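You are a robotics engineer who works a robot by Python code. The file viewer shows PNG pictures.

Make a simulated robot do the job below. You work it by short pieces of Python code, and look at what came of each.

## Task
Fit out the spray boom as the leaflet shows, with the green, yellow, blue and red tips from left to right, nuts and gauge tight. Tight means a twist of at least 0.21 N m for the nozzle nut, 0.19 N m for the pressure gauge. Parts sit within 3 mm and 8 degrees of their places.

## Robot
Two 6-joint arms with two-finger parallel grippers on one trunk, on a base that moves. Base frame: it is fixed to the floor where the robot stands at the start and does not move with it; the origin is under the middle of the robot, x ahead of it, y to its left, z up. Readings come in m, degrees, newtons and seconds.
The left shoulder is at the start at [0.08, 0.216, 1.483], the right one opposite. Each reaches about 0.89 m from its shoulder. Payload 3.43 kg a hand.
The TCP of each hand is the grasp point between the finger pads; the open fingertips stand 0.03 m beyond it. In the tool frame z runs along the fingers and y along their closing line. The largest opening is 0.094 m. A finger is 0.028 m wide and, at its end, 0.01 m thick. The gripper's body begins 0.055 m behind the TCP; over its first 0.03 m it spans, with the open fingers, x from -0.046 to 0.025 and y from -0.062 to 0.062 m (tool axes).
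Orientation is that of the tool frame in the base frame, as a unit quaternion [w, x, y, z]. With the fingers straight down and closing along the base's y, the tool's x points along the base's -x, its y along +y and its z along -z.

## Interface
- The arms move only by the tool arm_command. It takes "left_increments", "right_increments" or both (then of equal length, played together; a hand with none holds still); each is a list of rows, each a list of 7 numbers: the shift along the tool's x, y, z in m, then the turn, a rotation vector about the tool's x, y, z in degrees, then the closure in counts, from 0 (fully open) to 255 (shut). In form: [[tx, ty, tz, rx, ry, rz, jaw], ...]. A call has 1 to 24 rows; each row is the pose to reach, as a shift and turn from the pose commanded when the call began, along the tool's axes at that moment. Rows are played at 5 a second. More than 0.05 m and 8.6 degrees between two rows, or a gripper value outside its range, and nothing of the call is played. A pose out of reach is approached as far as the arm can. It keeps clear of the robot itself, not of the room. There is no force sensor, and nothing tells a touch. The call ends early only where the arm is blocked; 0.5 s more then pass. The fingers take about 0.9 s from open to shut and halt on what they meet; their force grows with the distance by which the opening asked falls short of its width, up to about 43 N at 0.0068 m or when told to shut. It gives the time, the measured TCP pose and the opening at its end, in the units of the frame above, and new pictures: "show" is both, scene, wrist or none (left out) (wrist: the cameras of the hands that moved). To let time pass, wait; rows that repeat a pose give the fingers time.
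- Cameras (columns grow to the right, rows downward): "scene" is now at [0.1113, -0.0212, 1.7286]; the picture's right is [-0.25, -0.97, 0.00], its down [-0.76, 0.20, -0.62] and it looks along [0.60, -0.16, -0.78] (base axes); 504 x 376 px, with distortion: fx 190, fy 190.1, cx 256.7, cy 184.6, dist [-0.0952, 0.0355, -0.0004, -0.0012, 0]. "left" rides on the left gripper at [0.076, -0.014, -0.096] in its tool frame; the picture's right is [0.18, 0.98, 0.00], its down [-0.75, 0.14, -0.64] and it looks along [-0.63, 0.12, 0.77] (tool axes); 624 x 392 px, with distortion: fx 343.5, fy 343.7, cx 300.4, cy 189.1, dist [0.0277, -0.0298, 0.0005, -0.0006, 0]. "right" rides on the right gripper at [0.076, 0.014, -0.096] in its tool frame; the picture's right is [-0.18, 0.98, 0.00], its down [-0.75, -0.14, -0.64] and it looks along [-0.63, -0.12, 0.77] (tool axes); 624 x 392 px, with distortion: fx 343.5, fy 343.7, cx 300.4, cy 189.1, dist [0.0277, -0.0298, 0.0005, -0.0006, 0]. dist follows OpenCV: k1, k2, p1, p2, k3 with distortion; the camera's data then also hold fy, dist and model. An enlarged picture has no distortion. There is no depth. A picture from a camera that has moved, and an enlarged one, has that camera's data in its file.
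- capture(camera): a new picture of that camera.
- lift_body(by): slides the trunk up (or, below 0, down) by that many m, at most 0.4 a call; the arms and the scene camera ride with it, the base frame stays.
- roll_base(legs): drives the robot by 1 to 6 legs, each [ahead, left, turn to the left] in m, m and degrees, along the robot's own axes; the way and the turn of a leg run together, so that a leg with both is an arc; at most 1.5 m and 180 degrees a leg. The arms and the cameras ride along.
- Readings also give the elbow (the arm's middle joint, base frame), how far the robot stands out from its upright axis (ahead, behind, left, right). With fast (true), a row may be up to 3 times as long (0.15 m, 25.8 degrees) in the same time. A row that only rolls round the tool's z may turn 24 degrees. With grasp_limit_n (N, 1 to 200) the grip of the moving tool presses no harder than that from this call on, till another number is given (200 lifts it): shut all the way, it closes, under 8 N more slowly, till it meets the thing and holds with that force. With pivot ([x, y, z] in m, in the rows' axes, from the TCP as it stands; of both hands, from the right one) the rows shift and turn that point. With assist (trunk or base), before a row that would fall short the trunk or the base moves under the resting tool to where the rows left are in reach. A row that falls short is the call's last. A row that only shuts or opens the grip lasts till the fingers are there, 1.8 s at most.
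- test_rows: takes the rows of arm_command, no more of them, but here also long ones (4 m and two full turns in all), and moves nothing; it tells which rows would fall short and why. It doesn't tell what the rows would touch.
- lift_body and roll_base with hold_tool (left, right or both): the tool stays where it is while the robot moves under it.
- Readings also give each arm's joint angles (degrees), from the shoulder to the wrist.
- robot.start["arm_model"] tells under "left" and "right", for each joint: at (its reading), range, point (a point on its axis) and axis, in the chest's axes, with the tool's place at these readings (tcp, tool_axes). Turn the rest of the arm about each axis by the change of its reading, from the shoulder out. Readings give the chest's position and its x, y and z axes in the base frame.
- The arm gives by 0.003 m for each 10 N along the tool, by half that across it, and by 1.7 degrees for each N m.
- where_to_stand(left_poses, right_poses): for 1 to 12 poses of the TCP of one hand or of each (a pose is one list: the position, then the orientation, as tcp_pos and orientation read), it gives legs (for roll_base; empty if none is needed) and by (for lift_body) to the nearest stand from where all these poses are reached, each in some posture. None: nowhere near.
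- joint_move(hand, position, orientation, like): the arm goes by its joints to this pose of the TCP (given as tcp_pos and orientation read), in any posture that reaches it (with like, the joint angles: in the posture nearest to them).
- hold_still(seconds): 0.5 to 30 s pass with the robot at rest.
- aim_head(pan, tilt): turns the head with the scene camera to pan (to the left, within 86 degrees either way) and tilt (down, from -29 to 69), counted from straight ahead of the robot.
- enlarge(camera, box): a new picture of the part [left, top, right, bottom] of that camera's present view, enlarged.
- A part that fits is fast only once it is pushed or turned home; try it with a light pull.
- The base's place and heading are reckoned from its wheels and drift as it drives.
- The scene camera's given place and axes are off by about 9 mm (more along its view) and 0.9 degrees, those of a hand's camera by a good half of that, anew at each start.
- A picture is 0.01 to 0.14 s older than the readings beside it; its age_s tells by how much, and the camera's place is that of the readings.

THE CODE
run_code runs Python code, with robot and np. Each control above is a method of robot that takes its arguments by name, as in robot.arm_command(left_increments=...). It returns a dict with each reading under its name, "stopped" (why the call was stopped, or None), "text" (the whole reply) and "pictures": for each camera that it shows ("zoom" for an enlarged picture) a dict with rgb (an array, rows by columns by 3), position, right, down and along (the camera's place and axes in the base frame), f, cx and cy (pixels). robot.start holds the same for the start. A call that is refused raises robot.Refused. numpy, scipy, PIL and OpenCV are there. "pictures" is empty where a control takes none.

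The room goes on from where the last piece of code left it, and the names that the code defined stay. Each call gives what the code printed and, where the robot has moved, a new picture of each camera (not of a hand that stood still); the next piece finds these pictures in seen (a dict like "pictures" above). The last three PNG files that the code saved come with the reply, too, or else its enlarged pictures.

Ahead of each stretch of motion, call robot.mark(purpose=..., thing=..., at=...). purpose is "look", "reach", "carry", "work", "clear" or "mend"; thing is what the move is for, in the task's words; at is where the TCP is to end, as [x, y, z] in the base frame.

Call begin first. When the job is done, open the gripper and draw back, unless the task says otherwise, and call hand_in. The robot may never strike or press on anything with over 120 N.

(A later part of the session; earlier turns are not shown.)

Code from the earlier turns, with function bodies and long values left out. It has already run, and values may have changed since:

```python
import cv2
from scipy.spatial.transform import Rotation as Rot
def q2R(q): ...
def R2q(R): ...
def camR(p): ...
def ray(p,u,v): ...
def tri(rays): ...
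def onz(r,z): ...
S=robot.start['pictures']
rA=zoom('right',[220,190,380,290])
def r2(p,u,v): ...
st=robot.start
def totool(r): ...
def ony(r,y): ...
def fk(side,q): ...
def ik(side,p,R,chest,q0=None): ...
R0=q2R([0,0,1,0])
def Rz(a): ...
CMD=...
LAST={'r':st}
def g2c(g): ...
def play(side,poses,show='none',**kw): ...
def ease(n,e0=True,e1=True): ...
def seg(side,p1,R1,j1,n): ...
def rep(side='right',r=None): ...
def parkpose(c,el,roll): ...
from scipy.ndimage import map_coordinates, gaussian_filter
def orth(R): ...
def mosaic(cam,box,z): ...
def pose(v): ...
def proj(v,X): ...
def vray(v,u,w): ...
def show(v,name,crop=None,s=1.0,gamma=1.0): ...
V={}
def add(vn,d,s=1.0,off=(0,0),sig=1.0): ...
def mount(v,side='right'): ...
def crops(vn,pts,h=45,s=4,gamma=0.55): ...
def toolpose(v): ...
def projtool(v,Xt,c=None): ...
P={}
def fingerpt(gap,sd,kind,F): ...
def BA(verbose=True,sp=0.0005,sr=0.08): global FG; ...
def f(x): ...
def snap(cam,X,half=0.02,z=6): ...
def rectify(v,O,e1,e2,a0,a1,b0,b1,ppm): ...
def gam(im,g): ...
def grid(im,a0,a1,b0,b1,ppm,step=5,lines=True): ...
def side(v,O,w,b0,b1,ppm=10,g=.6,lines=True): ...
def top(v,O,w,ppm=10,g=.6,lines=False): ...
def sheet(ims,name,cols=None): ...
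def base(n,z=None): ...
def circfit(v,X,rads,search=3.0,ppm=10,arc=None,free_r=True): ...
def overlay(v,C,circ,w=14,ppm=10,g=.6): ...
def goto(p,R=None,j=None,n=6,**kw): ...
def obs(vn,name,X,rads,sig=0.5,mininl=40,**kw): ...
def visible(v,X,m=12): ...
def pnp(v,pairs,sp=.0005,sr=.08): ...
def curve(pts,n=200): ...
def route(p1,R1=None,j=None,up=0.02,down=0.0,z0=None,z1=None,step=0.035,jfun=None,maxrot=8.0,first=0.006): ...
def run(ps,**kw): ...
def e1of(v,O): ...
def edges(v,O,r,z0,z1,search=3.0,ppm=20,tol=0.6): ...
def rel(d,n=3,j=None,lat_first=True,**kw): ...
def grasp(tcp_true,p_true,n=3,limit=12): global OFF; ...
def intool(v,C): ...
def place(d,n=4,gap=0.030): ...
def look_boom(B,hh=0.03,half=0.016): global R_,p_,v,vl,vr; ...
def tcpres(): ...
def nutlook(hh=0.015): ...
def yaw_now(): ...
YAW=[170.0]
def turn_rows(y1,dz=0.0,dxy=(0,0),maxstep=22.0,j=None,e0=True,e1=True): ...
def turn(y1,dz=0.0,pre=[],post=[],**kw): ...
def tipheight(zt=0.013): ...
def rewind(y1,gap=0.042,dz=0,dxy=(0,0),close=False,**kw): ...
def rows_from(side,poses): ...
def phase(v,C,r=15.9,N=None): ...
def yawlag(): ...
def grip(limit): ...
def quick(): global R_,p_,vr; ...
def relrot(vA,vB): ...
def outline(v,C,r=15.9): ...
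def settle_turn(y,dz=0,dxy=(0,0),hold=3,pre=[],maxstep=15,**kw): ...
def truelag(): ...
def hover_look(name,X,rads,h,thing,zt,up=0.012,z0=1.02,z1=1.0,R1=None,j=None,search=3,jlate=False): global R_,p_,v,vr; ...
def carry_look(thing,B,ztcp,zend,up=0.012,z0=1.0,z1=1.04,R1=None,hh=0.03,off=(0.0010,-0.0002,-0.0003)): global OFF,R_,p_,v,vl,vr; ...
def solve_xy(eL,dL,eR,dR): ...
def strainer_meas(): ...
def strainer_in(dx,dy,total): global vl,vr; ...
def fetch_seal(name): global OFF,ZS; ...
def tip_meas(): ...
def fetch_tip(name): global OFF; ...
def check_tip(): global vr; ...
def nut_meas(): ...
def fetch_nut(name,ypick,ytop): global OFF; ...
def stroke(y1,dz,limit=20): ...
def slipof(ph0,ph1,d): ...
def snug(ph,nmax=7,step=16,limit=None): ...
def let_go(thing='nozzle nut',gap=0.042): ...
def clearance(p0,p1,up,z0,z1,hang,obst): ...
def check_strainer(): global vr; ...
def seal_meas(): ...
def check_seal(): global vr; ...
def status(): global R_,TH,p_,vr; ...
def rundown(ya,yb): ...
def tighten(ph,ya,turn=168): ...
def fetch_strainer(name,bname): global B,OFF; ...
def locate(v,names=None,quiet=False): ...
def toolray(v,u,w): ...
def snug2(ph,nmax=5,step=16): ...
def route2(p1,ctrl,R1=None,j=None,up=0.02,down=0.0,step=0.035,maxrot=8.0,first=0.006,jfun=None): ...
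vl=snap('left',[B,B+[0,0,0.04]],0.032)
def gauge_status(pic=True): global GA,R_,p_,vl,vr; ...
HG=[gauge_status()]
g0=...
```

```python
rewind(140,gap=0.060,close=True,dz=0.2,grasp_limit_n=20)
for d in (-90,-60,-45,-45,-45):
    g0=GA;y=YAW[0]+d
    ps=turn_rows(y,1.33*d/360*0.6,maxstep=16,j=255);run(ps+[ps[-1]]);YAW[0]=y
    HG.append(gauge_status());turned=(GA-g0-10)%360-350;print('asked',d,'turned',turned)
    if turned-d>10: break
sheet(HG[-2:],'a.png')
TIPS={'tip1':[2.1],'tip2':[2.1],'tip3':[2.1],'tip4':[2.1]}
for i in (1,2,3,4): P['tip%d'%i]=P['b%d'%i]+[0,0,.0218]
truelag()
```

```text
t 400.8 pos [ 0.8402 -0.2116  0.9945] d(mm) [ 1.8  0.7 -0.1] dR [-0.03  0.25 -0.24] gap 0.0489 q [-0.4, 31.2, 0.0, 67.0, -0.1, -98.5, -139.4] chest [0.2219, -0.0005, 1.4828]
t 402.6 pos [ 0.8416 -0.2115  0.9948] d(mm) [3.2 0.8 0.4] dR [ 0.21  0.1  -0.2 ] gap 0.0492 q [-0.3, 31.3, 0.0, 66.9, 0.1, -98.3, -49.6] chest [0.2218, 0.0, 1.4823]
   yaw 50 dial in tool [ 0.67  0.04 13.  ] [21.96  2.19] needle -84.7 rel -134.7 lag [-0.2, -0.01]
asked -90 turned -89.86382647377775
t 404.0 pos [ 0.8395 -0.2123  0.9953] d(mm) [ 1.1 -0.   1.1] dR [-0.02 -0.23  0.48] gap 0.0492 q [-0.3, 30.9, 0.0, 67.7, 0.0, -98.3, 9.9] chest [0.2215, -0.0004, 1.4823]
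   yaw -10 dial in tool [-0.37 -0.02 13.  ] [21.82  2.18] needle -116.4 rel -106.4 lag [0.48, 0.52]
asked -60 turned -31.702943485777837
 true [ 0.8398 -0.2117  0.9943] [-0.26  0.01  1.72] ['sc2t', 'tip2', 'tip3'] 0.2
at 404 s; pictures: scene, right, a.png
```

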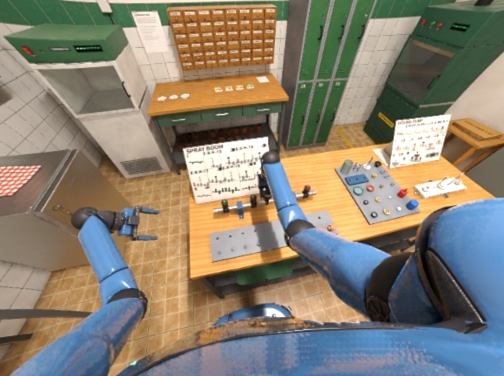

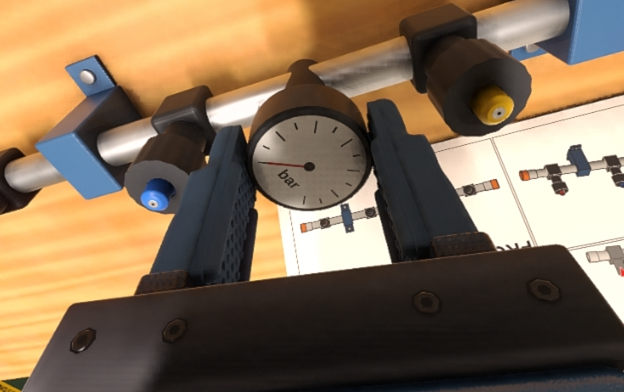

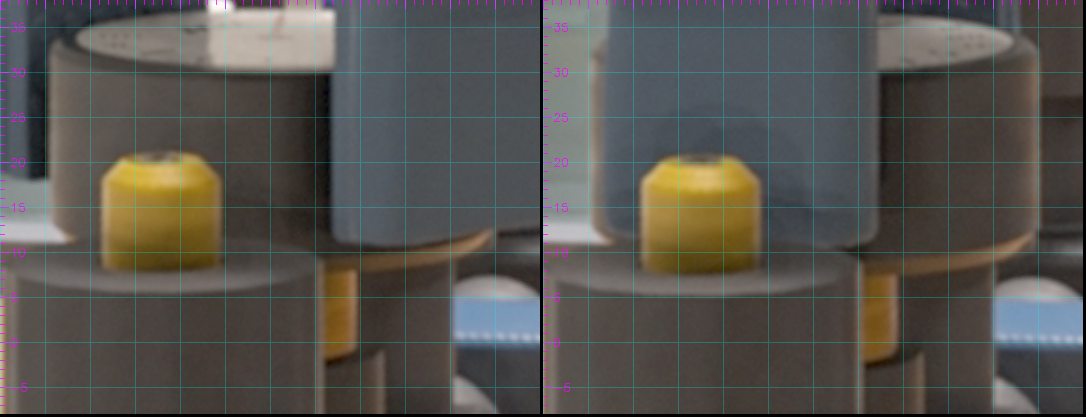

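```python
U=P['b1']-P['b4'];U[2]=0;U/=np.linalg.norm(U);Wd=np.array([U[1],-U[0],0]);print('axis',U,np.degrees(np.arctan2(U[0],U[1])))
def axview(v,O,a0,a1,w,ppm=8,g=.7,ax=None):
    """plane through a level axis, facing the camera"""
    ax=U if ax is None else ax
    o,_=pose(v);d=o-O;d-=ax*(d@ax);d/=np.linalg.norm(d);e2=np.cross(d,-ax)
    if e2[2]<0 and abs(e2[2])>.2: e2=-e2
    return grid(gam(rectify(v,O,-ax,e2,a0,a1,-w,w,ppm),g),a0,a1,-w,w,ppm),e2
EL=onz(vray(V['L0'],918,208),0.91)
o,d=vray(V['L0'],918,208);EL=o+d*(0.060-o[1])/d[1];print('left end guess',EL,'off line',(EL-P['b1'])@Wd)
EL=P['b1']+U*0.062;EL[2]=0.9095
ER=P['b4']-U*0.062;ER[2]=0.9095
ims=[]
for vn,O in [('R5',EL),('S0',EL),('R0',ER),('S2',ER)]:
    im,e2=axview(V[vn],O,-30,30,20,ppm=8);ims.append(im);print(vn,e2)
sheet(ims,'a.png',2)
sheet([grid(gam(rectify(V['L0'],EL,-Wd,[0,0,1.],-20,20,-20,20,10),.7),-20,20,-20,20,10)],'b.png')
```

```text
axis [0.0244 0.9997 0.    ] 1.4005097694139679
left end guess [0.8469 0.06   0.9109] off line 5.868664669525297e-05
R5 [ 0.9412 -0.023   0.3371]
S0 [ 0.8455 -0.0207  0.5336]
R0 [ 0.6727 -0.0164  0.7398]
S2 [ 0.8463 -0.0207  0.5323]
at 404 s; pictures: a.png, b.png
```

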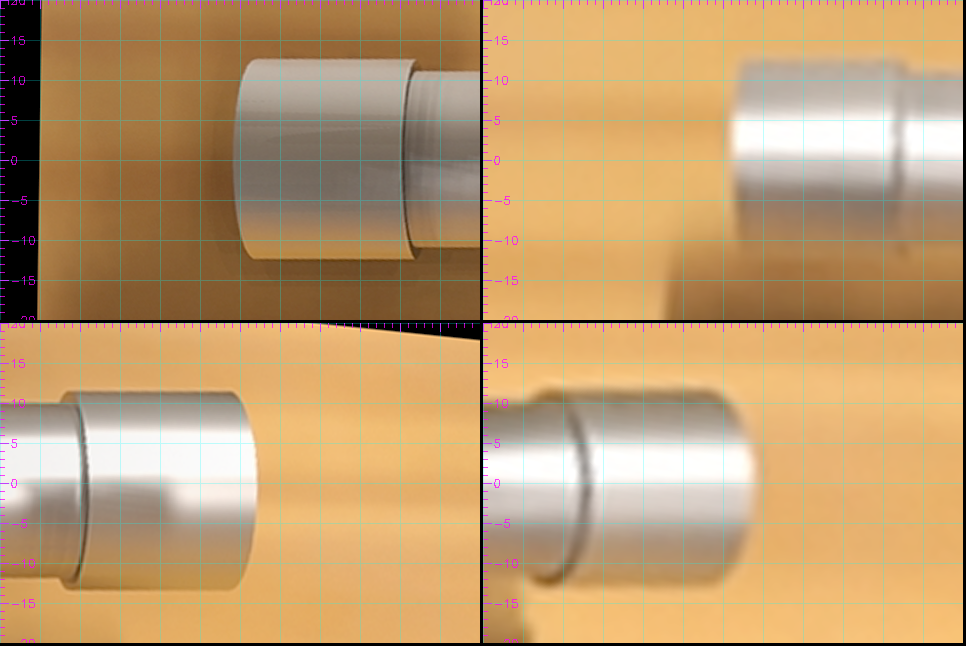

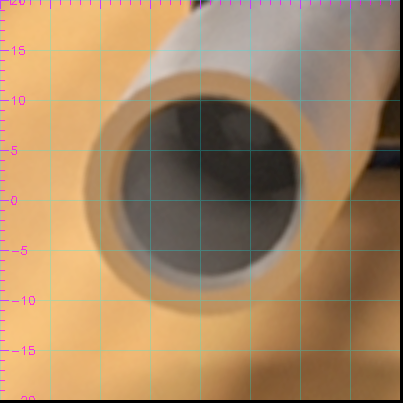

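```python
EL=P['b1']+U*0.060;EL[2]=0.9090
ER=P['b4']-U*0.0605;ER[2]=0.9090
vs=snap('scene',[[0.64,-0.45,0.885]],0.06);V['S3']=vs
Om=np.array([0.640,-0.450,0.885])
V['Rs']=dict(rgb=rA['rgb'],f=rA['f'],cx=rA['cx'],cy=rA['cy'],cam='right',position=np.array(rA['position']),R=orth(camR(rA)),dev=np.zeros(6),read=st)
ims=[]
for vn in ('Rs','S2','R9','R1'):
    im,e2=axview(V[vn],Om,-50,50,22,ppm=6.5);ims.append(im);print(vn,e2)
sheet(ims,'a.png',2)
```

```text
Rs [ 0.6735 -0.0165  0.739 ]
S2 [ 0.9349 -0.0229  0.3541]
R9 [-0.7296  0.0178  0.6836]
R1 [ 0.9745 -0.0238  0.2231]
at 404 s; pictures: a.png
```

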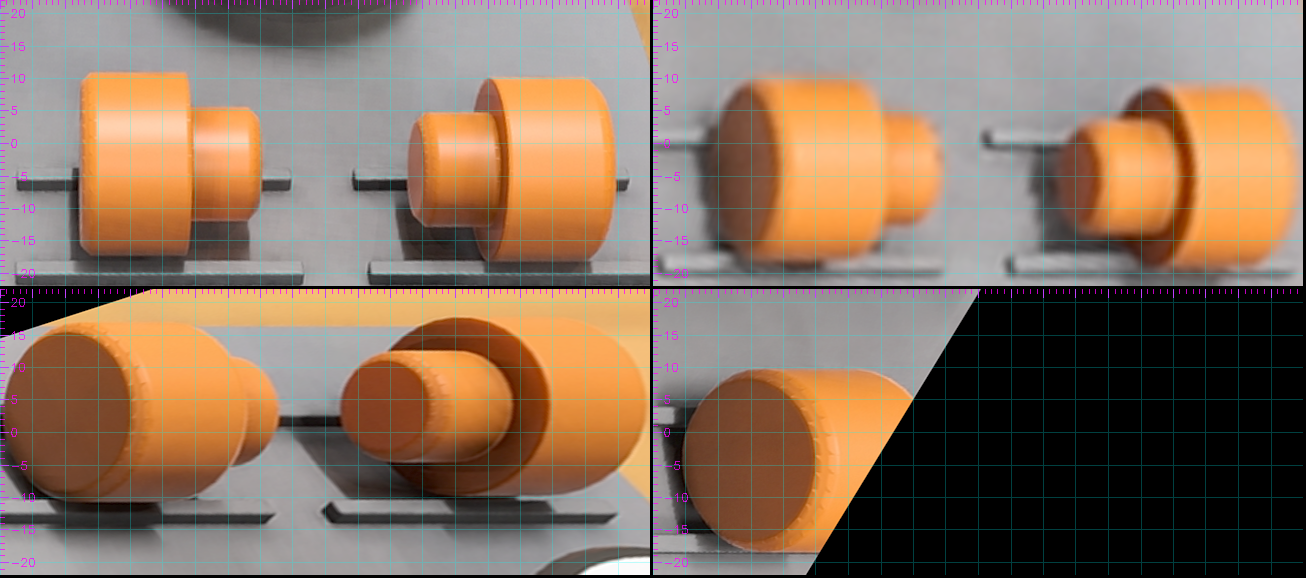

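```python
ch=np.array(LAST['r']['chest position'])
def Rtilt(yaw,t): return Rot.from_rotvec(-U*np.radians(t)).as_matrix()@Rz(yaw)@R0
PA=np.array([0.6363,-0.4205,0.885]);PB=np.array([0.634,-0.4835,0.885])
for nm,E,yaw,sg in [('left',EL,-91.4,1),('right',ER,88.6,-1)]:
    for t in (20,25,30):
        R=Rtilt(yaw,t)
        for back,dz in ((0.0325,0),(0.012,0),(0.045,0.04)):
            p=E+sg*U*back-R[:,2]*0.021+[0,0,dz];q,e=ik('right',p,R,ch,q0=[-30*sg,30,0,60,0,-80,-yaw]);print(nm,t,p.round(3),R[:,2].round(2),q.round(0),round(e,4))
s=robot.capture(camera='scene')['pictures']['scene']
print('cylinder base',onz(ray(S['scene'],328.5,149),0.871),'top',onz(ray(S['scene'],330,140),0.93),'tray corner',onz(ray(S['scene'],320,148),0.871),onz(ray(S['scene'],347,190),0.871))
```

```text
left 20 [0.84  0.091 0.929] [ 0.34 -0.01 -0.94] [-33.  40.   0.  38. -13. -61. 129.] 0.0
left 20 [0.84  0.07  0.929] [ 0.34 -0.01 -0.94] [-32.  36.   0.  44. -12. -64. 127.] 0.0
left 20 [0.841 0.103 0.969] [ 0.34 -0.01 -0.94] [-34.  38.   0.  47. -12. -70. 128.] 0.0
left 25 [0.839 0.091 0.928] [ 0.42 -0.01 -0.91] [-34.  36.   0.  44. -17. -60. 132.] 0.0
left 25 [0.838 0.07  0.928] [ 0.42 -0.01 -0.91] [-33.  32.   0.  49. -16. -61. 129.] 0.0
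left 25 [0.839 0.103 0.968] [ 0.42 -0.01 -0.91] [-35.  35.   0.  52. -16. -67. 130.] 0.0
left 30 [0.837 0.091 0.927] [ 0.5  -0.01 -0.87] [-35.  33.   0.  47. -21. -57. 135.] 0.0
left 30 [0.837 0.07  0.927] [ 0.5  -0.01 -0.87] [-34.  30.   0.  52. -20. -58. 132.] 0.0
left 30 [0.837 0.103 0.967] [ 0.5  -0.01 -0.87] [-37.  32.   0.  55. -20. -64. 133.] 0.0
right 20 [ 0.826 -0.515  0.929] [ 0.34 -0.01 -0.94] [  33.   34.    0.   48.   11.  -65. -125.] 0.0
right 20 [ 0.826 -0.494  0.929] [ 0.34 -0.01 -0.94] [  31.   31.    0.   52.   11.  -67. -123.] 0.0
right 20 [ 0.825 -0.527  0.969] [ 0.34 -0.01 -0.94] [  34.   34.    0.   55.   11.  -73. -125.] 0.0
right 25 [ 0.824 -0.515  0.928] [ 0.42 -0.01 -0.91] [  34.   31.    0.   52.   15.  -62. -127.] 0.0
right 25 [ 0.824 -0.494  0.928] [ 0.42 -0.01 -0.91] [  32.   28.    0.   56.   14.  -63. -125.] 0.0
right 25 [ 0.824 -0.527  0.968] [ 0.42 -0.01 -0.91] [  35.   31.    0.   60.   15.  -70. -127.] 0.0
right 30 [ 0.822 -0.515  0.927] [ 0.5  -0.01 -0.87] [  35.   28.    0.   55.   19.  -59. -130.] 0.0
right 30 [ 0.823 -0.494  0.927] [ 0.5  -0.01 -0.87] [  33.   25.    0.   59.   18.  -60. -128.] 0.0
right 30 [ 0.822 -0.527  0.967] [ 0.5  -0.01 -0.87] [  36.   28.    0.   63.   18.  -66. -129.] 0.0
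cylinder base [ 0.9499 -0.7524  0.871 ] top [ 0.9731 -0.7576  0.93  ] tray corner [ 0.9736 -0.6986  0.871 ] [ 0.6014 -0.6864  0.871 ]
at 404 s; pictures: none, as the robot has not moved
```

```python
def facefit(v,X,n,rads,**kw):
    n=np.array(n,float);ex=Wd-n*(Wd@n);ex/=np.linalg.norm(ex);Q=np.array([ex,np.cross(n,ex),n])
    vv=dict(v);vv['position']=Q@v['position'];vv['R']=Q@v['R']
    C,R,k=circfit(vv,Q@np.array(X),rads,**kw);return Q.T@C,R,k
def draw(v,circles,crop=None,g=.7,s=1.0):
    im=gam(v['rgb'],g).copy();allp=[]
    for X,n,r,col in circles:
        n=np.array(n,float);ex=Wd-n*(Wd@n);ex/=np.linalg.norm(ex);ey=np.cross(n,ex);t=np.radians(np.arange(0,360,6))[:,None]
        for u,w in proj(v,X+r/1000*(np.cos(t)*ex+np.sin(t)*ey)): cv2.circle(im,(int(round(u)),int(round(w))),1,col,-1)
    return cv2.resize(im,None,fx=s,fy=s,interpolation=cv2.INTER_AREA) if s!=1 else im
def plugcirc(H,n,col=(0,0,255)):  # H: head centre, n: from spigot towards head
    return [(H+n*0.008,n,12.7,col),(H+n*0.0067,n,14,col),(H-n*0.008,n,14,col),(H-n*0.0178,n,8.65,col)]
g0=GA
let_go('pressure gauge',0.064)
HG.append(gauge_status());print('needle before/after',g0,GA);truelag()
OFF=np.array([0.0009,-0.0003,0.0002])
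TA=PA+U*0.0065;TA[2]=0.906
robot.mark(purpose='reach',thing='end plug',at=[float(x) for x in TA])
ps=route(TA+[0,0,0.032],R1=Rz(-91.4)@R0,j=g2c(0.046),up=0.034,z0=1.04,z1=0.98,jfun=lambda s,L:g2c(0.046) if s>0.1 else g2c(0.064))
run(ps+[ps[-1]]);YAW[0]=-91.4
v=mosaic('right',[0,0,624,250],2);p_,R_=locate(v)
vr=snap('right',PA,0.026,z=4);vr['dev']=v['dev']
C,R,k=facefit(vr,PA+U*0.008,U,[12.7],search=4);print(C,R,k,(C-PA-U*.008)*1e3)
sheet([draw(vr,plugcirc(PA,U))],'a.png')
```

```text
t 404.7 pos [ 0.8391 -0.2119  0.9949] d(mm) [0.7 0.4 0.7] dR [-0.02 -0.23 -0.1 ] gap 0.0639 q [-0.4, 30.8, 0.0, 67.6, 0.0, -98.3, 10.5] chest [0.2215, -0.0006, 1.481]
   yaw -10 dial in tool [-0.89 -0.32 13.  ] [21.85  2.17] needle -115.4 rel -105.4 lag [-0.1, -0.1]
needle before/after -116.42843348496604 -115.37447500043695
 true [ 0.8393 -0.2116  0.9943] [-0.23 -0.11  0.02] ['sc2t', 'tip2'] 0.0
t 408.0 pos [ 0.6368 -0.4138  0.9402] d(mm) [ 1.2 -0.1  2.4] dR [ 0.08 -0.08 -0.06] gap 0.0459 q [30.7, 5.1, 0.0, 95.1, 0.1, -100.1, 60.7] chest [0.2214, -0.0007, 1.481]
tool [ 0.6361 -0.4134  0.9391] true-cmd [0.6 0.3 1.3] [-0.05 -0.18 -0.01]
blended z 0.9391
[ 0.6367 -0.4125  0.8858] [12.4245] 69 [ 0.1997 -0.0049  0.7531]
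at 408 s; pictures: scene, right, a.png
```

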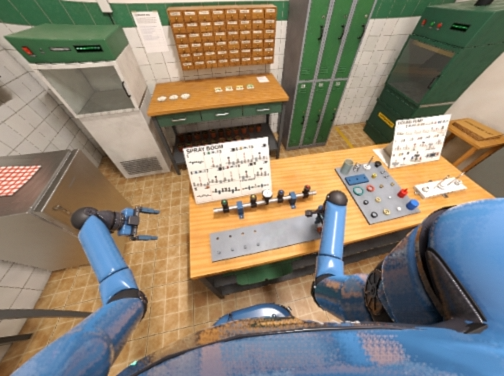

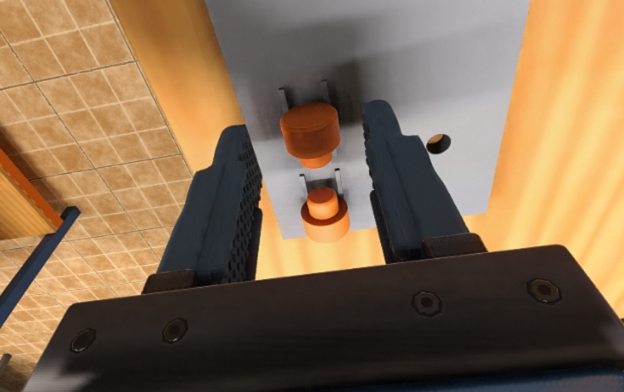

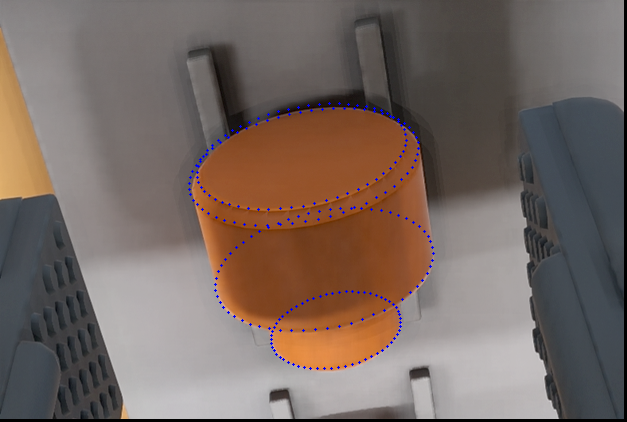

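```python
r=grasp(TA+[0.0002,0,0],p_,n=4,limit=38)
assert 0.024<r['right_finger_gap']<0.030
def plug_in_tool(guess):
    vv=snap('right',[toolpose_now()[0]+toolpose_now()[1]@guess],0.026,z=4)
    p,R=toolpose(vv);n=R[:,0]
    C,Rr,k=facefit(vv,p+R@(np.array(guess)+[0.008,0,0]),n,[12.5],search=3)
    print('face in tool',(R.T@(C-p)*1e3).round(2),Rr,k);return vv,R.T@(C-p)-[0.008,0,0]
def toolpose_now(): return np.array(LAST['r']['right_tcp_pos']),q2R(LAST['r']['right_orientation'])
vv,HT=plug_in_tool([-0.0065,0,0.0208])
p,R=toolpose(vv);im0=draw(vv,plugcirc(p+R@HT,R[:,0]))
RT=Rtilt(-91.4,25)
def tcp_for(E,n,gap,R,HT): return E+n*(gap+0.019)-R@HT
OFF=np.array([0.0009,-0.0003,0.0005])
hov=tcp_for(EL,U,0.007,RT,HT);p0=CMD['right'][0]
ps=route2(hov,[[p0[0],p0[1],0.975],[0.68,0.11,1.0],[0.80,0.115,0.95]],R1=RT,up=0.015)
for p,_,_ in ps: print(p.round(3))
print(robot.test_rows(right_increments=rows_from('right',ps+[ps[-1]]))['text'] if len(ps)<24 else len(ps))
sheet([im0],'a.png')
```

```text
t 410.1 pos [ 0.6367 -0.4139  0.9065] d(mm) [0.6 0.4 1.8] dR [0.   0.16 0.1 ] gap 0.0265 q [30.7, 5.4, 0.0, 88.7, 0.0, -94.2, 60.7] chest [0.2202, 0.0001, 1.4827]
face in tool [ 1.5   0.08 20.57] [12.4794] 69
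[ 0.636 -0.414  0.915]
[ 0.637 -0.407  0.93 ]
[ 0.639 -0.382  0.941]
[ 0.643 -0.35   0.95 ]
[ 0.648 -0.317  0.956]
[ 0.653 -0.284  0.961]
[ 0.658 -0.251  0.964]
[ 0.664 -0.217  0.967]
[ 0.671 -0.184  0.969]
[ 0.679 -0.151  0.971]
[ 0.687 -0.118  0.972]
[ 0.696 -0.086  0.972]
[ 0.706 -0.053  0.972]
[ 0.718 -0.021  0.97 ]
[0.731 0.01  0.968]
[0.747 0.039 0.964]
[0.766 0.067 0.959]
[0.79  0.088 0.95 ]
[0.814 0.097 0.94 ]
[0.83  0.095 0.932]
[0.838 0.091 0.927]
every row is in reach
at 410 s; pictures: scene, right, a.png
```

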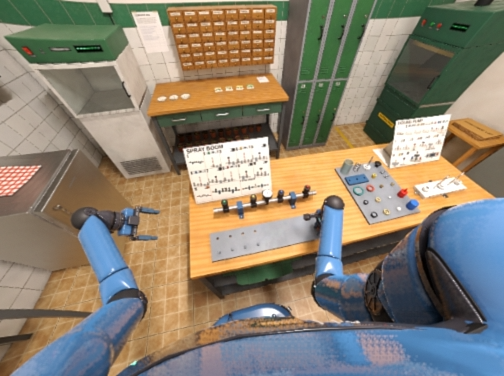

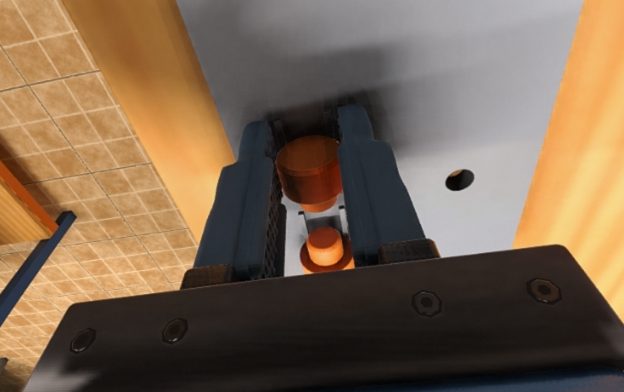

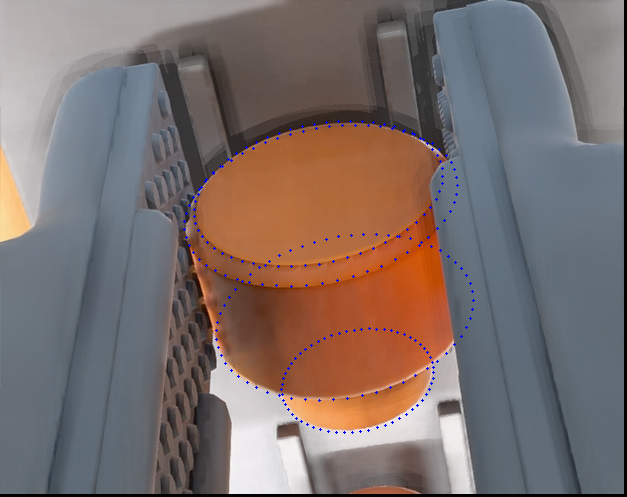

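```python
robot.mark(purpose='carry',thing='end plug',at=[float(x) for x in tcp_for(EL,U,-0.011,RT,HT)])
run(ps+[ps[-1]])
def pipecirc(E,n,col=(255,0,0)): return [(E,n,12.5,col),(E-n*0.02,n,12.5,col),(E,n,10,col)]
def plug_look(E,n):
    global v,vr,vl,vs,p_,R_,H
    v=mosaic('right',[0,0,624,280],2);p_,R_=locate(v)
    H=p_+R_@HT
    vr=snap('right',[H,E-n*0.015],0.024,z=4);vr['dev']=v['dev']
    vl=snap('left',[H,E],0.03);vs=snap('scene',[H,E-n*0.02],0.035)
    print('head-centre off axis (x,z)',((H-E)@Wd*1e3).round(2),((H-E)[2]*1e3).round(2),'nose gap',((H-E)@n*1e3-19).round(2))
    cs=plugcirc(H,R_[:,0])+pipecirc(E,n)
    sheet([draw(vr,cs),draw(vl,cs)],'a.png');sheet([axview(vs,E,-45,45,22,ppm=8)[0]],'b.png')
plug_look(EL,U)
```

```text
t 414.9 pos [0.8387 0.0909 0.9285] d(mm) [0.8 0.  1.4] dR [ 0.1   0.09 -0.16] gap 0.0265 q [-34.3, 35.8, 0.0, 43.3, -16.6, -59.6, 131.8] chest [0.2207, 0.0002, 1.4827]
tool [0.8386 0.092  0.928 ] true-cmd [0.7 1.1 0.8] [-0.01  0.01  0.06]
blended z 0.928
head-centre off axis (x,z) -0.22 0.35 nose gap 8.38
at 415 s; pictures: scene, right, a.png, b.png
```

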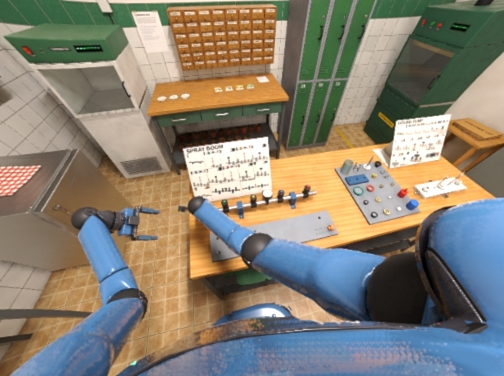

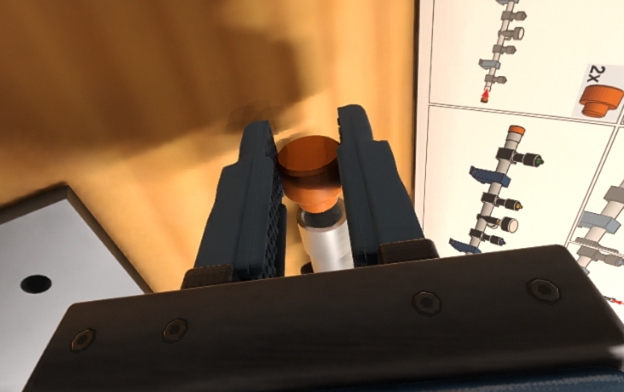

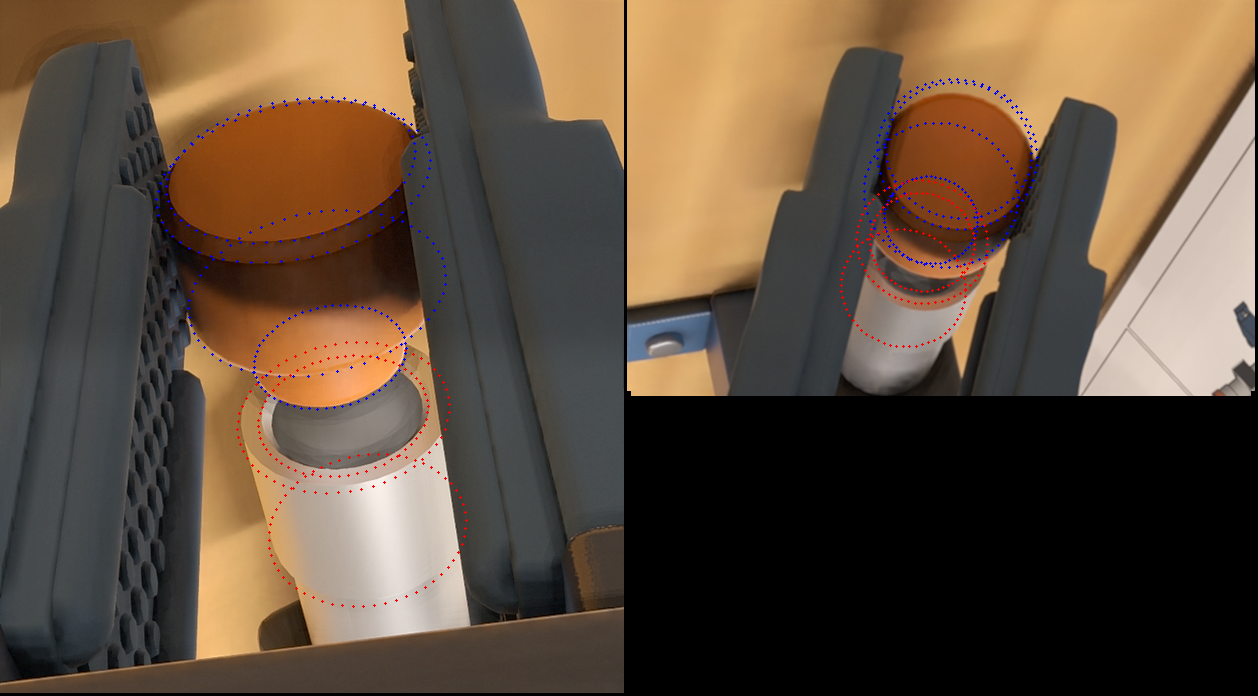

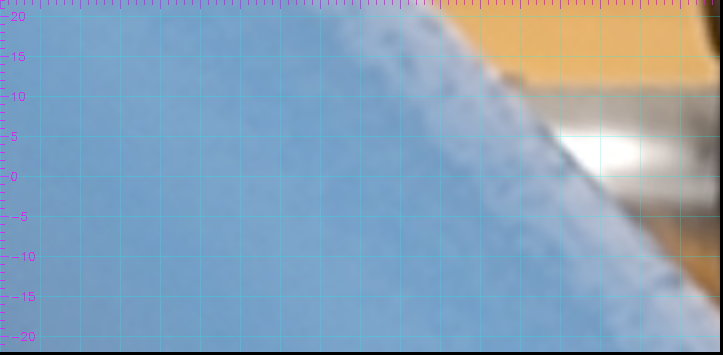

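```python
def plug_solve(E,n,views):
    A=[];b=[];ims=[]
    F=H+n*0.008
    for vv,w in views:
        o,_=pose(vv)
        Cp,Rp,kp=facefit(vv,F,n,[12.5],search=4)
        ex=Wd;ey=np.cross(n,ex);d=o-E;a=np.degrees(np.arctan2(d@ey,d@ex))
        Ce,Re,ke=facefit(vv,E,n,[(12.5,0,(a-65,a+65)),(10.2,0,(a-55,a+55))],search=4,free_r=False)
        dl=((Cp-F)-(Ce-E))*1e3;ry=(F-o)/((F-o)@n)
        print(vv['cam'],'plug',((Cp-F)*1e3).round(2),kp,Rp.round(2),'pipe',((Ce-E)*1e3).round(2),ke)
        for e in (Wd,np.array([0,0,1.])): A.append(w*(e-(ry@e)*n));b.append(w*dl@e)
        ims.append(draw(vv,plugcirc(Cp-n*.008,n)+pipecirc(Ce,n)))
    A.append(n*0.3);b.append(0)
    x=np.linalg.lstsq(np.array(A),np.array(b),rcond=None)[0];tot=(H-E)*1e3+x
    print('res',(np.array(A)@x-b).round(2),'| off axis x %.2f z %.2f nose gap %.2f'%(tot@Wd,tot[2],tot@n-19))
    sheet(ims,'a.png');return tot@Wd,tot[2],tot@n-19
res=plug_solve(EL,U,[(vr,1.0),(vl,1.0)])
```

```text
right plug [-0.03  0.    0.06] 70 [12.42] pipe [ 0.78 -0.02 -0.99] 33
left plug [-0.65  0.02  1.95] 56 [12.59] pipe [ 0.15 -0.    1.27] 30
res [-0.03 -0.03  0.03  0.03 -0.09] | off axis x -0.89 z 0.91 nose gap 8.07
at 415 s; pictures: a.png
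```

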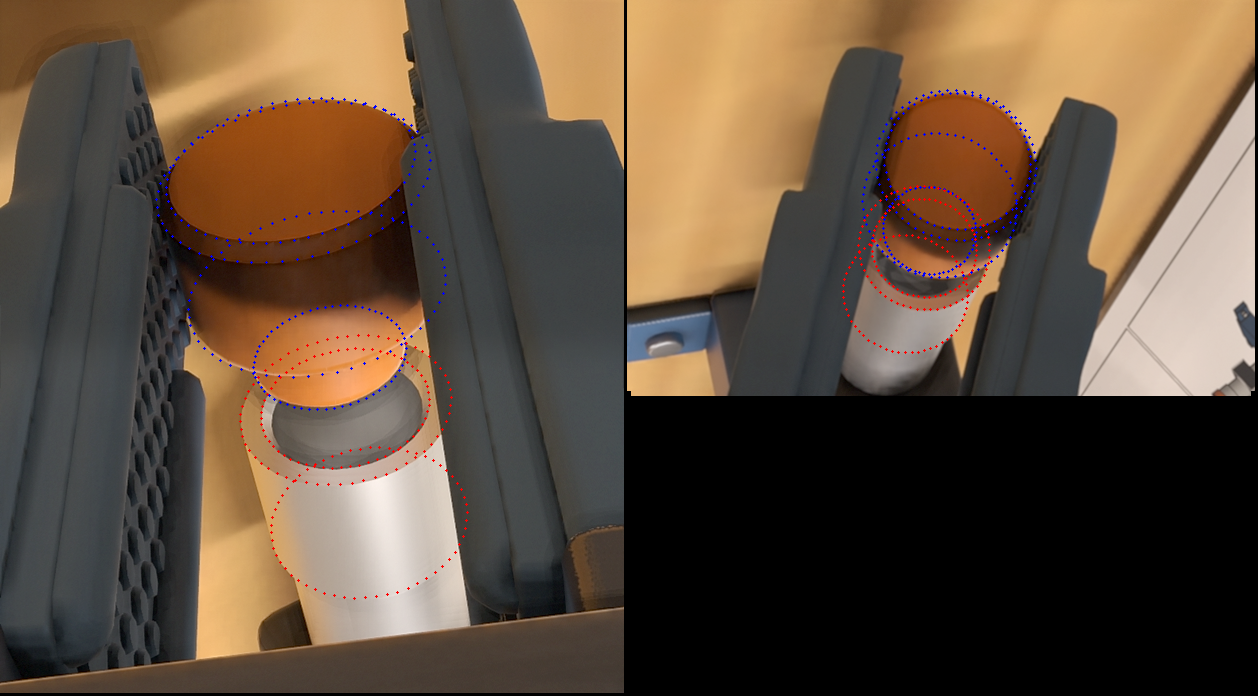

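```python
def slide(n,dist,dx=0,dz=0,rows=4,hold=1):
    p0,R,j=CMD['right'];ps=[]
    for i,s in enumerate(ease(rows)):
        l=min(1,(i+1)/max(1,rows//2-1))
        ps.append((p0+(-n*dist*s+(Wd*dx+np.array([0,0,dz]))*l)/1000,R,j))
    return run(ps+[ps[-1]]*hold)
robot.mark(purpose='work',thing='end plug',at=[float(x) for x in tcp_for(EL,U,-0.011,RT,HT)])
slide(U,13,dx=0.7,dz=-0.8,rows=4)
plug_look(EL,U)
C,Rr,k=facefit(vr,H+R_[:,0]*0.008,R_[:,0],[12.5],search=3);print('face in tool',intool(vr,C),Rr,k)
```

```text
t 416.5 pos [0.8397 0.0773 0.9288] d(mm) [ 1.4 -0.6  2.5] dR [-0.1  -0.07 -0.03] gap 0.0265 q [-33.2, 34.0, 0.0, 46.5, -16.0, -60.5, 130.1] chest [0.2205, 0.0002, 1.4828]
tool [0.8396 0.0783 0.9278] true-cmd [1.3 0.4 1.5] [0.03 0.01 0.06]
blended z 0.9277
head-centre off axis (x,z) 1.1 0.13 nose gap -5.24
face in tool [ 1.5   0.08 20.51] [12.4206] 71
at 417 s; pictures: scene, right, a.png, b.png
```

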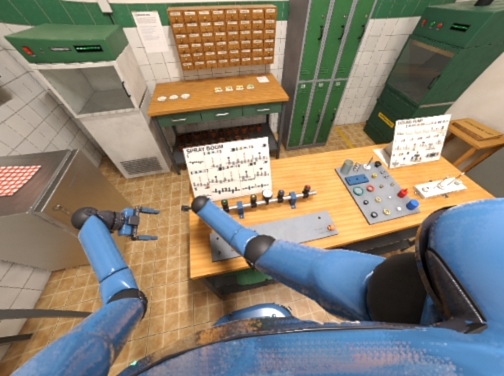

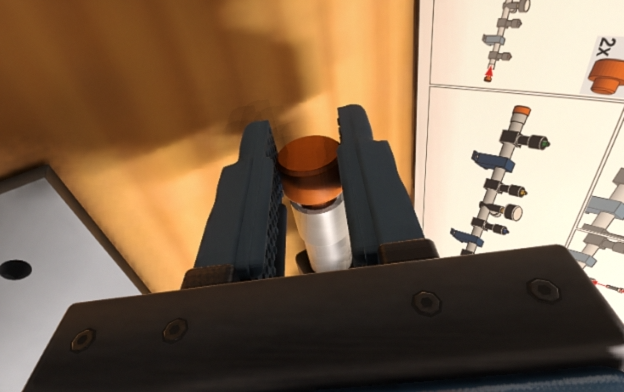

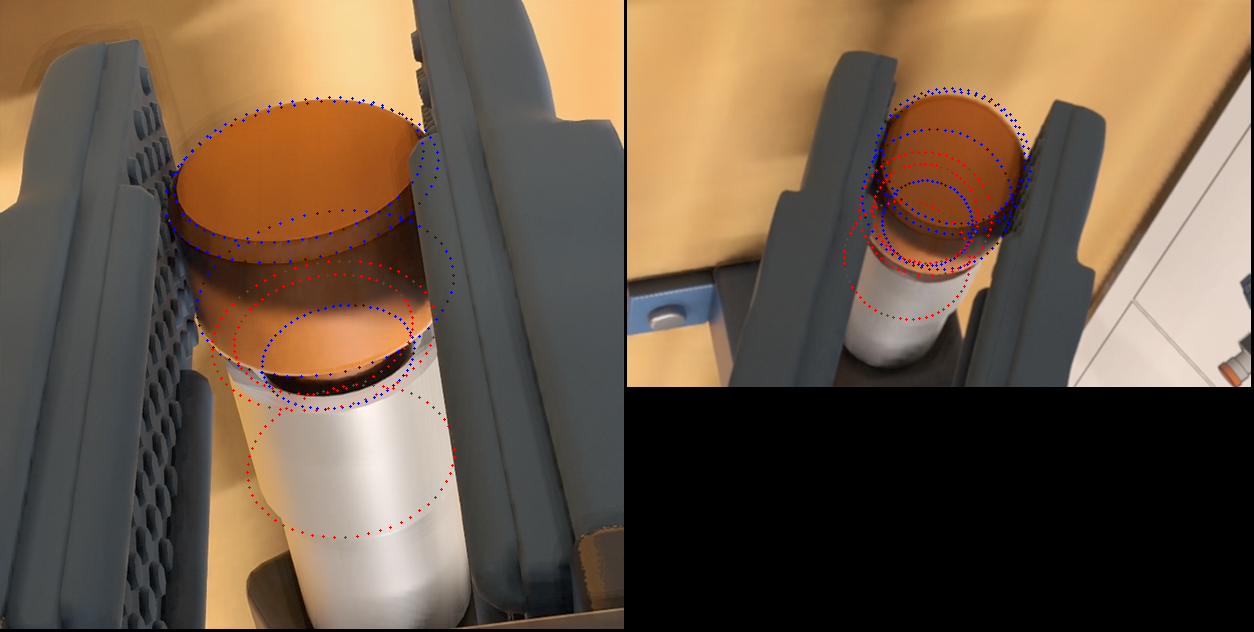

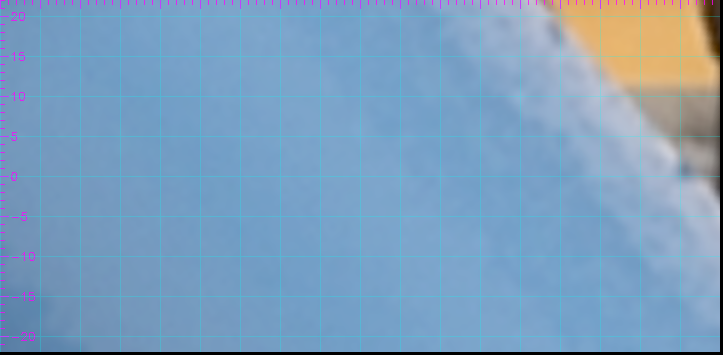

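```python
slide(U,9.5,rows=4)
plug_look(EL,U)
C,Rr,k=facefit(vr,H+R_[:,0]*0.008,R_[:,0],[12.5],search=3);print('face in tool',intool(vr,C),Rr,k)
```

```text
t 417.7 pos [0.8384 0.0725 0.9272] d(mm) [0.3 4.1 0.9] dR [-0.04 -0.    0.06] gap 0.0265 q [-32.5, 32.5, 0.0, 49.2, -15.5, -61.3, 128.9] chest [0.2223, 0.0009, 1.4836]
tool [0.8387 0.0728 0.9285] true-cmd [0.7 4.4 2.2] [ 0.07 -0.02  0.25]
blended z 0.9274
head-centre off axis (x,z) 0.38 -0.19 nose gap -10.75
face in tool [ 1.5   0.08 20.5 ] [12.4223] 73
at 418 s; pictures: scene, right, a.png, b.png
```

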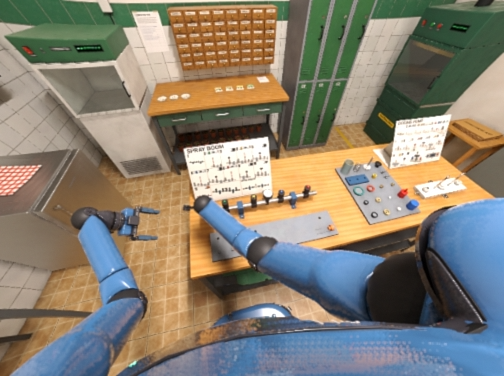

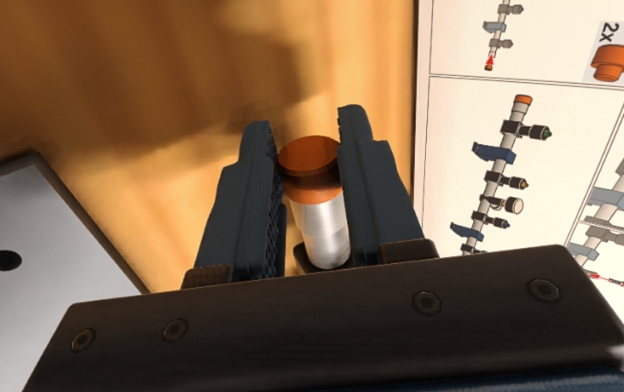

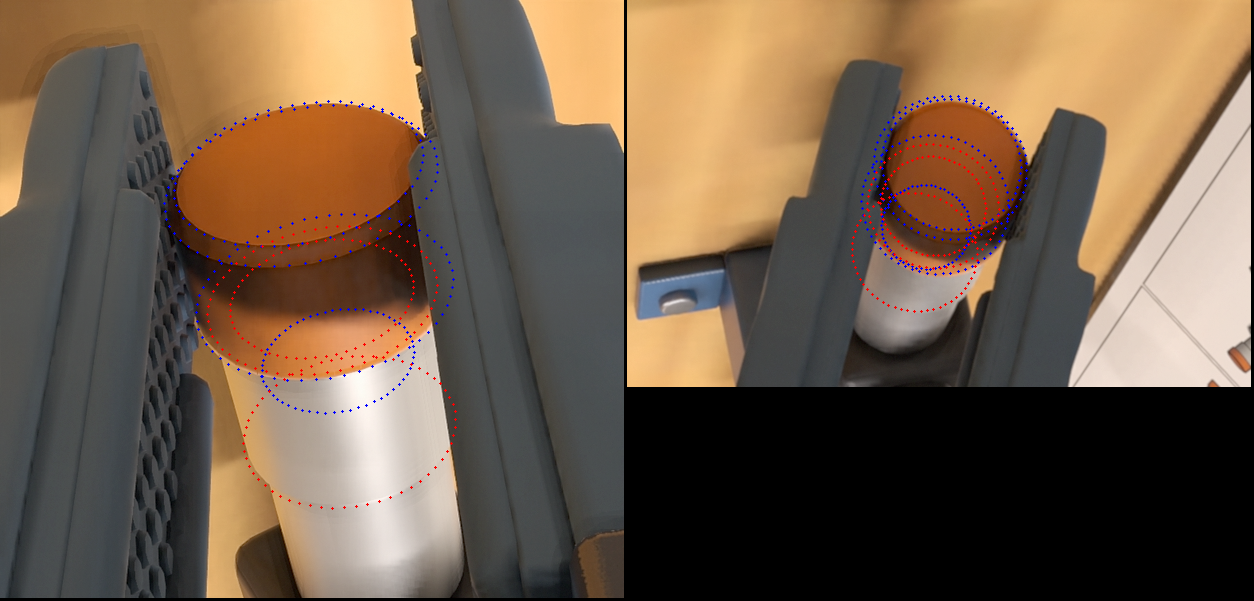

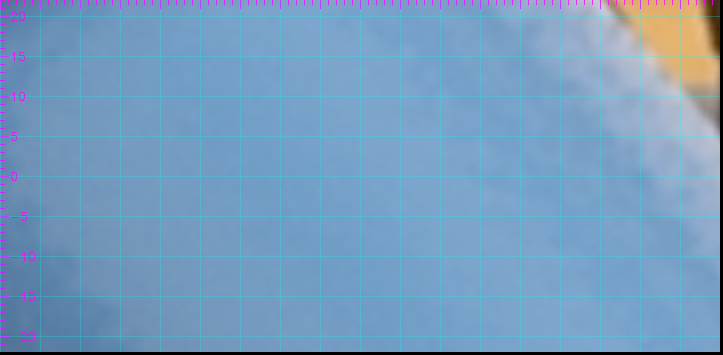

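```python
def collar_gap(E,n,name='a.png'):
    vv=snap('right',[H-n*0.008,E-n*0.022],0.016,z=6);vv['dev']=v['dev']
    p,R=toolpose(vv);Hh=p+R@HT;nn=R[:,0]
    o,_=pose(vv);up=o-Hh;up-=nn*(up@nn);up/=np.linalg.norm(up);sd=np.cross(nn,up)
    # unroll the cylinder r=12.5 coaxial with the held plug: rows = axial distance from the head's inner face
    a=np.arange(-30,5,0.05);t=np.radians(np.arange(-60,60,0.3))
    X=Hh-nn*0.008+a[:,None,None]*nn/1000+0.0125*(np.cos(t)[None,:,None]*up+np.sin(t)[None,:,None]*sd)
    uv=proj(vv,X).astype(np.float32);im=cv2.remap(vv['rgb'],uv[...,0],uv[...,1],cv2.INTER_CUBIC)
    g=im.astype(np.float32).mean(2);gr=np.abs(gaussian_filter(g,(3,3),order=(1,0))).mean(1)
    m=(a>-26)&(a<-16);pk=a[m][gr[m].argmax()];print('collar far edge at',round(pk,2),'-> gap',round(-pk-20,2))
    e=np.clip(128+gaussian_filter(g,(3,3),order=(1,0))*150,0,255).astype(np.uint8)
    out=np.hstack([im,np.dstack([e]*3)])
    for k in range(-30,5,5): cv2.putText(out,str(k),(2,int((k+30)*20)+4),0,.4,(255,0,255),1);cv2.line(out,(30,int((k+30)*20)),(45,int((k+30)*20)),(255,0,255),1)
    sheet([out],name);return -pk-20
collar_gap(EL,U)
```

```text
collar far edge at -20.2 -> gap 0.2
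at 418 s; pictures: a.png
```

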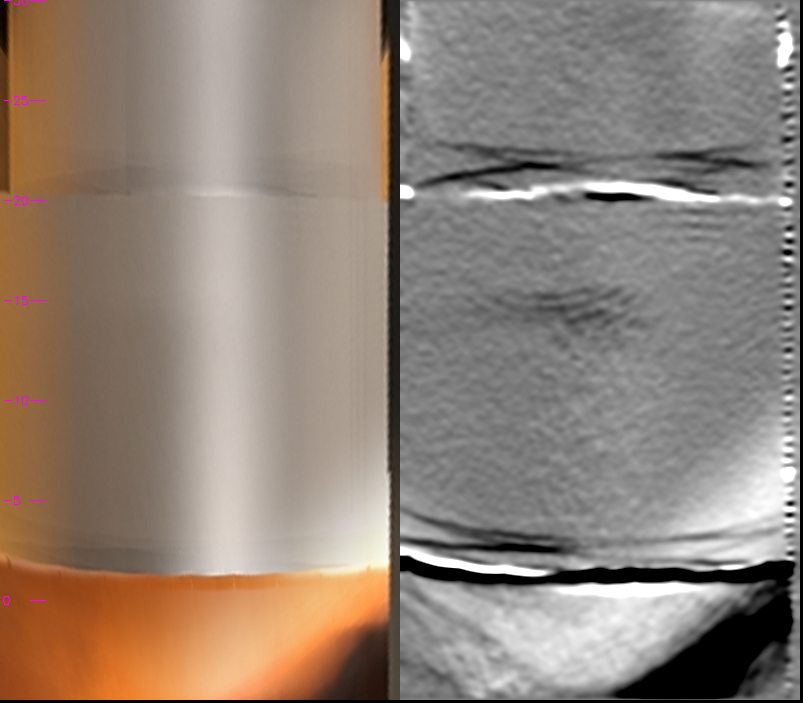

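```python
slide(U,-5.8,rows=3)
v=mosaic('right',[0,0,624,280],2);p_,R_=locate(v);H=p_+R_@HT
collar_gap(EL,U)
```

```text
t 418.6 pos [0.8384 0.0725 0.9272] d(mm) [ 0.2 -1.7  0.9] dR [-0.12 -0.08  0.05] gap 0.0265 q [-32.8, 33.3, 0.0, 47.7, -15.9, -60.9, 129.5] chest [0.2199, 0.0004, 1.4829]
tool [0.8388 0.0728 0.9281] true-cmd [ 0.6 -1.4  1.8] [-0.01 -0.11  0.  ]
blended z 0.9273
collar far edge at -20.2 -> gap 0.2
at 419 s; pictures: scene, a.png
```

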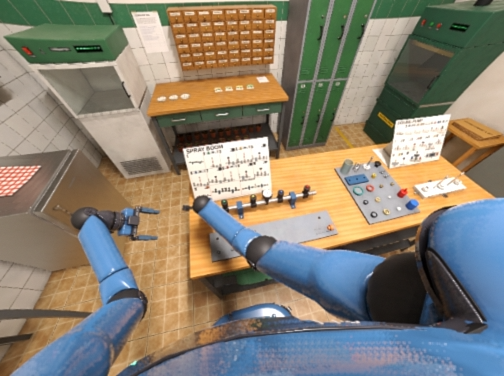

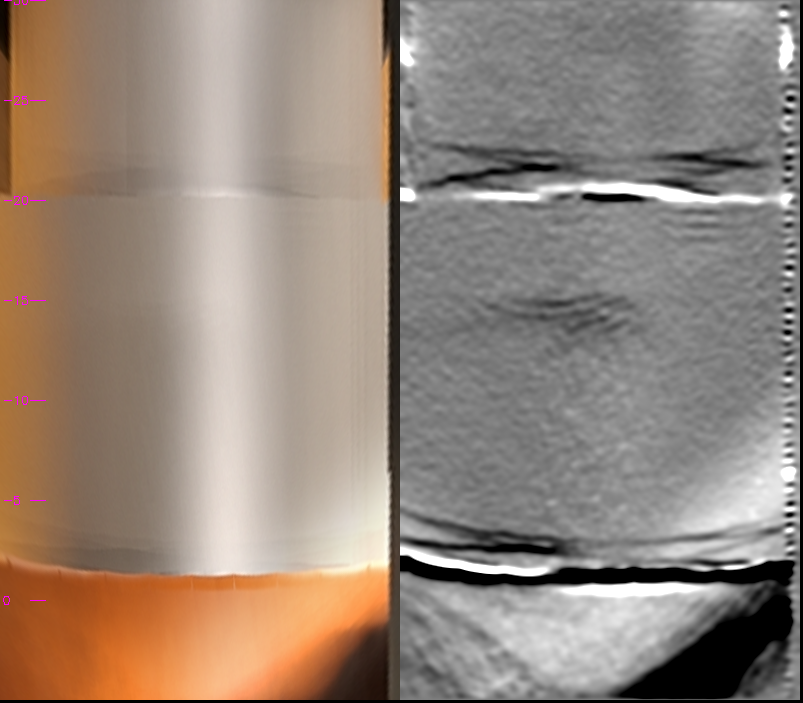

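```python
def route3(p1,ctrl,Rfun,ang,j,u0=0.04,u1=0.01,step=0.035,maxrot=8.2,first=0.006):
    p0,Ra,j0=CMD['right'];p1=np.array(p1,float)-OFF
    path=curve([p0]+[np.array(c) for c in ctrl]+[p1],400);d=np.r_[0,np.cumsum(np.linalg.norm(np.diff(path,axis=0),axis=1)+1e-9)];L=d[-1]
    ss=np.linspace(0,L,600);u=np.clip((ss-u0)/(L-u0-u1),0,1);w=0.75*u+0.25*(0.5-0.5*np.cos(np.pi*u))
    vmax=np.minimum(step,np.minimum(np.sqrt(first**2+2*0.009*ss),np.sqrt(first**2+2*0.009*(L-ss))))
    vmax=np.minimum(vmax,maxrot/np.maximum(np.gradient(w,ss)*ang,1e-9))
    T=np.r_[0,np.cumsum(np.diff(ss)/((vmax[1:]+vmax[:-1])/2))];n=int(np.ceil(T[-1]));out=[]
    for k in range(1,n+1):
        s=np.interp(k*T[-1]/n,T,ss);out.append((np.array([np.interp(s,d,path[:,i]) for i in range(3)]),Rfun(np.interp(s,ss,w)),j))
    return out
p0,R,_=CMD['right']
robot.mark(purpose='clear',thing='end plug',at=[float(x) for x in p0-R[:,2]*0.04])
run([(p0-U*0.001,R,g2c(0.046))])
p0,R,_=CMD['right']
TB=PB-U*0.0065;TB[2]=0.906
OFF=np.array([0.0007,-0.0003,0.0010])
ps=route3(TB+[0,0,0.032],[p0-R[:,2]*0.10,[0.66,0.05,0.99],[0.64,-0.45,0.99]],lambda w:Rtilt(-91.4+180*w,25*(1-w)),182,g2c(0.046))
print(len(ps))
for p,R_t,_ in ps[:10]: print(p.round(3),R_t[:,0].round(2))
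print(max(np.degrees(Rot.from_matrix(a[1].T@b[1]).magnitude()) for a,b in zip(ps[:-1],ps[1:])))
for p,R_t,_ in ps[::3]: print(ik('right',p,R_t,ch)[0].round(0))
```

```text
t 419.6 pos [0.8376 0.0733 0.9258] d(mm) [-0.6  0.1 -0.5] dR [-0.05  0.01  0.14] gap 0.0464 q [-32.8, 33.3, 0.0, 47.6, -15.9, -60.8, 129.5] chest [0.2222, 0.0002, 1.4838]
27
[0.833 0.073 0.935] [ 0.02  1.   -0.  ]
[0.822 0.072 0.95 ] [ 0.02  1.   -0.  ]
[0.802 0.065 0.967] [-0.03  1.   -0.03]
[0.778 0.047 0.979] [-0.16  0.98 -0.08]
[0.758 0.025 0.985] [-0.28  0.95 -0.13]
[0.742 0.001 0.988] [-0.4   0.9  -0.17]
[ 0.729 -0.023  0.989] [-0.52  0.83 -0.2 ]
[ 0.719 -0.047  0.99 ] [-0.63  0.75 -0.22]
[ 0.709 -0.07   0.99 ] [-0.72  0.65 -0.24]
[ 0.701 -0.094  0.99 ] [-0.81  0.54 -0.25]
7.96808383754953
[-33.  31.   0.  52. -16. -64. 129.]
[-34.  20.   0.  79. -13. -80. 114.]
[-29.   9.   0.  97. -10. -88.  84.]
[-20.   2.   0. 106.  -6. -92.  52.]
[ -9.  -2.   0. 111.  -3. -95.  18.]
[  2.  -3.   0. 112.   0. -98. -17.]
[  15.   -2.    0.  110.    2. -101.  -53.]
[  26.    2.    0.  103.    2. -102.  -88.]
[  37.   10.    0.   91.    0. -101. -121.]
at 420 s; pictures: scene, right
```

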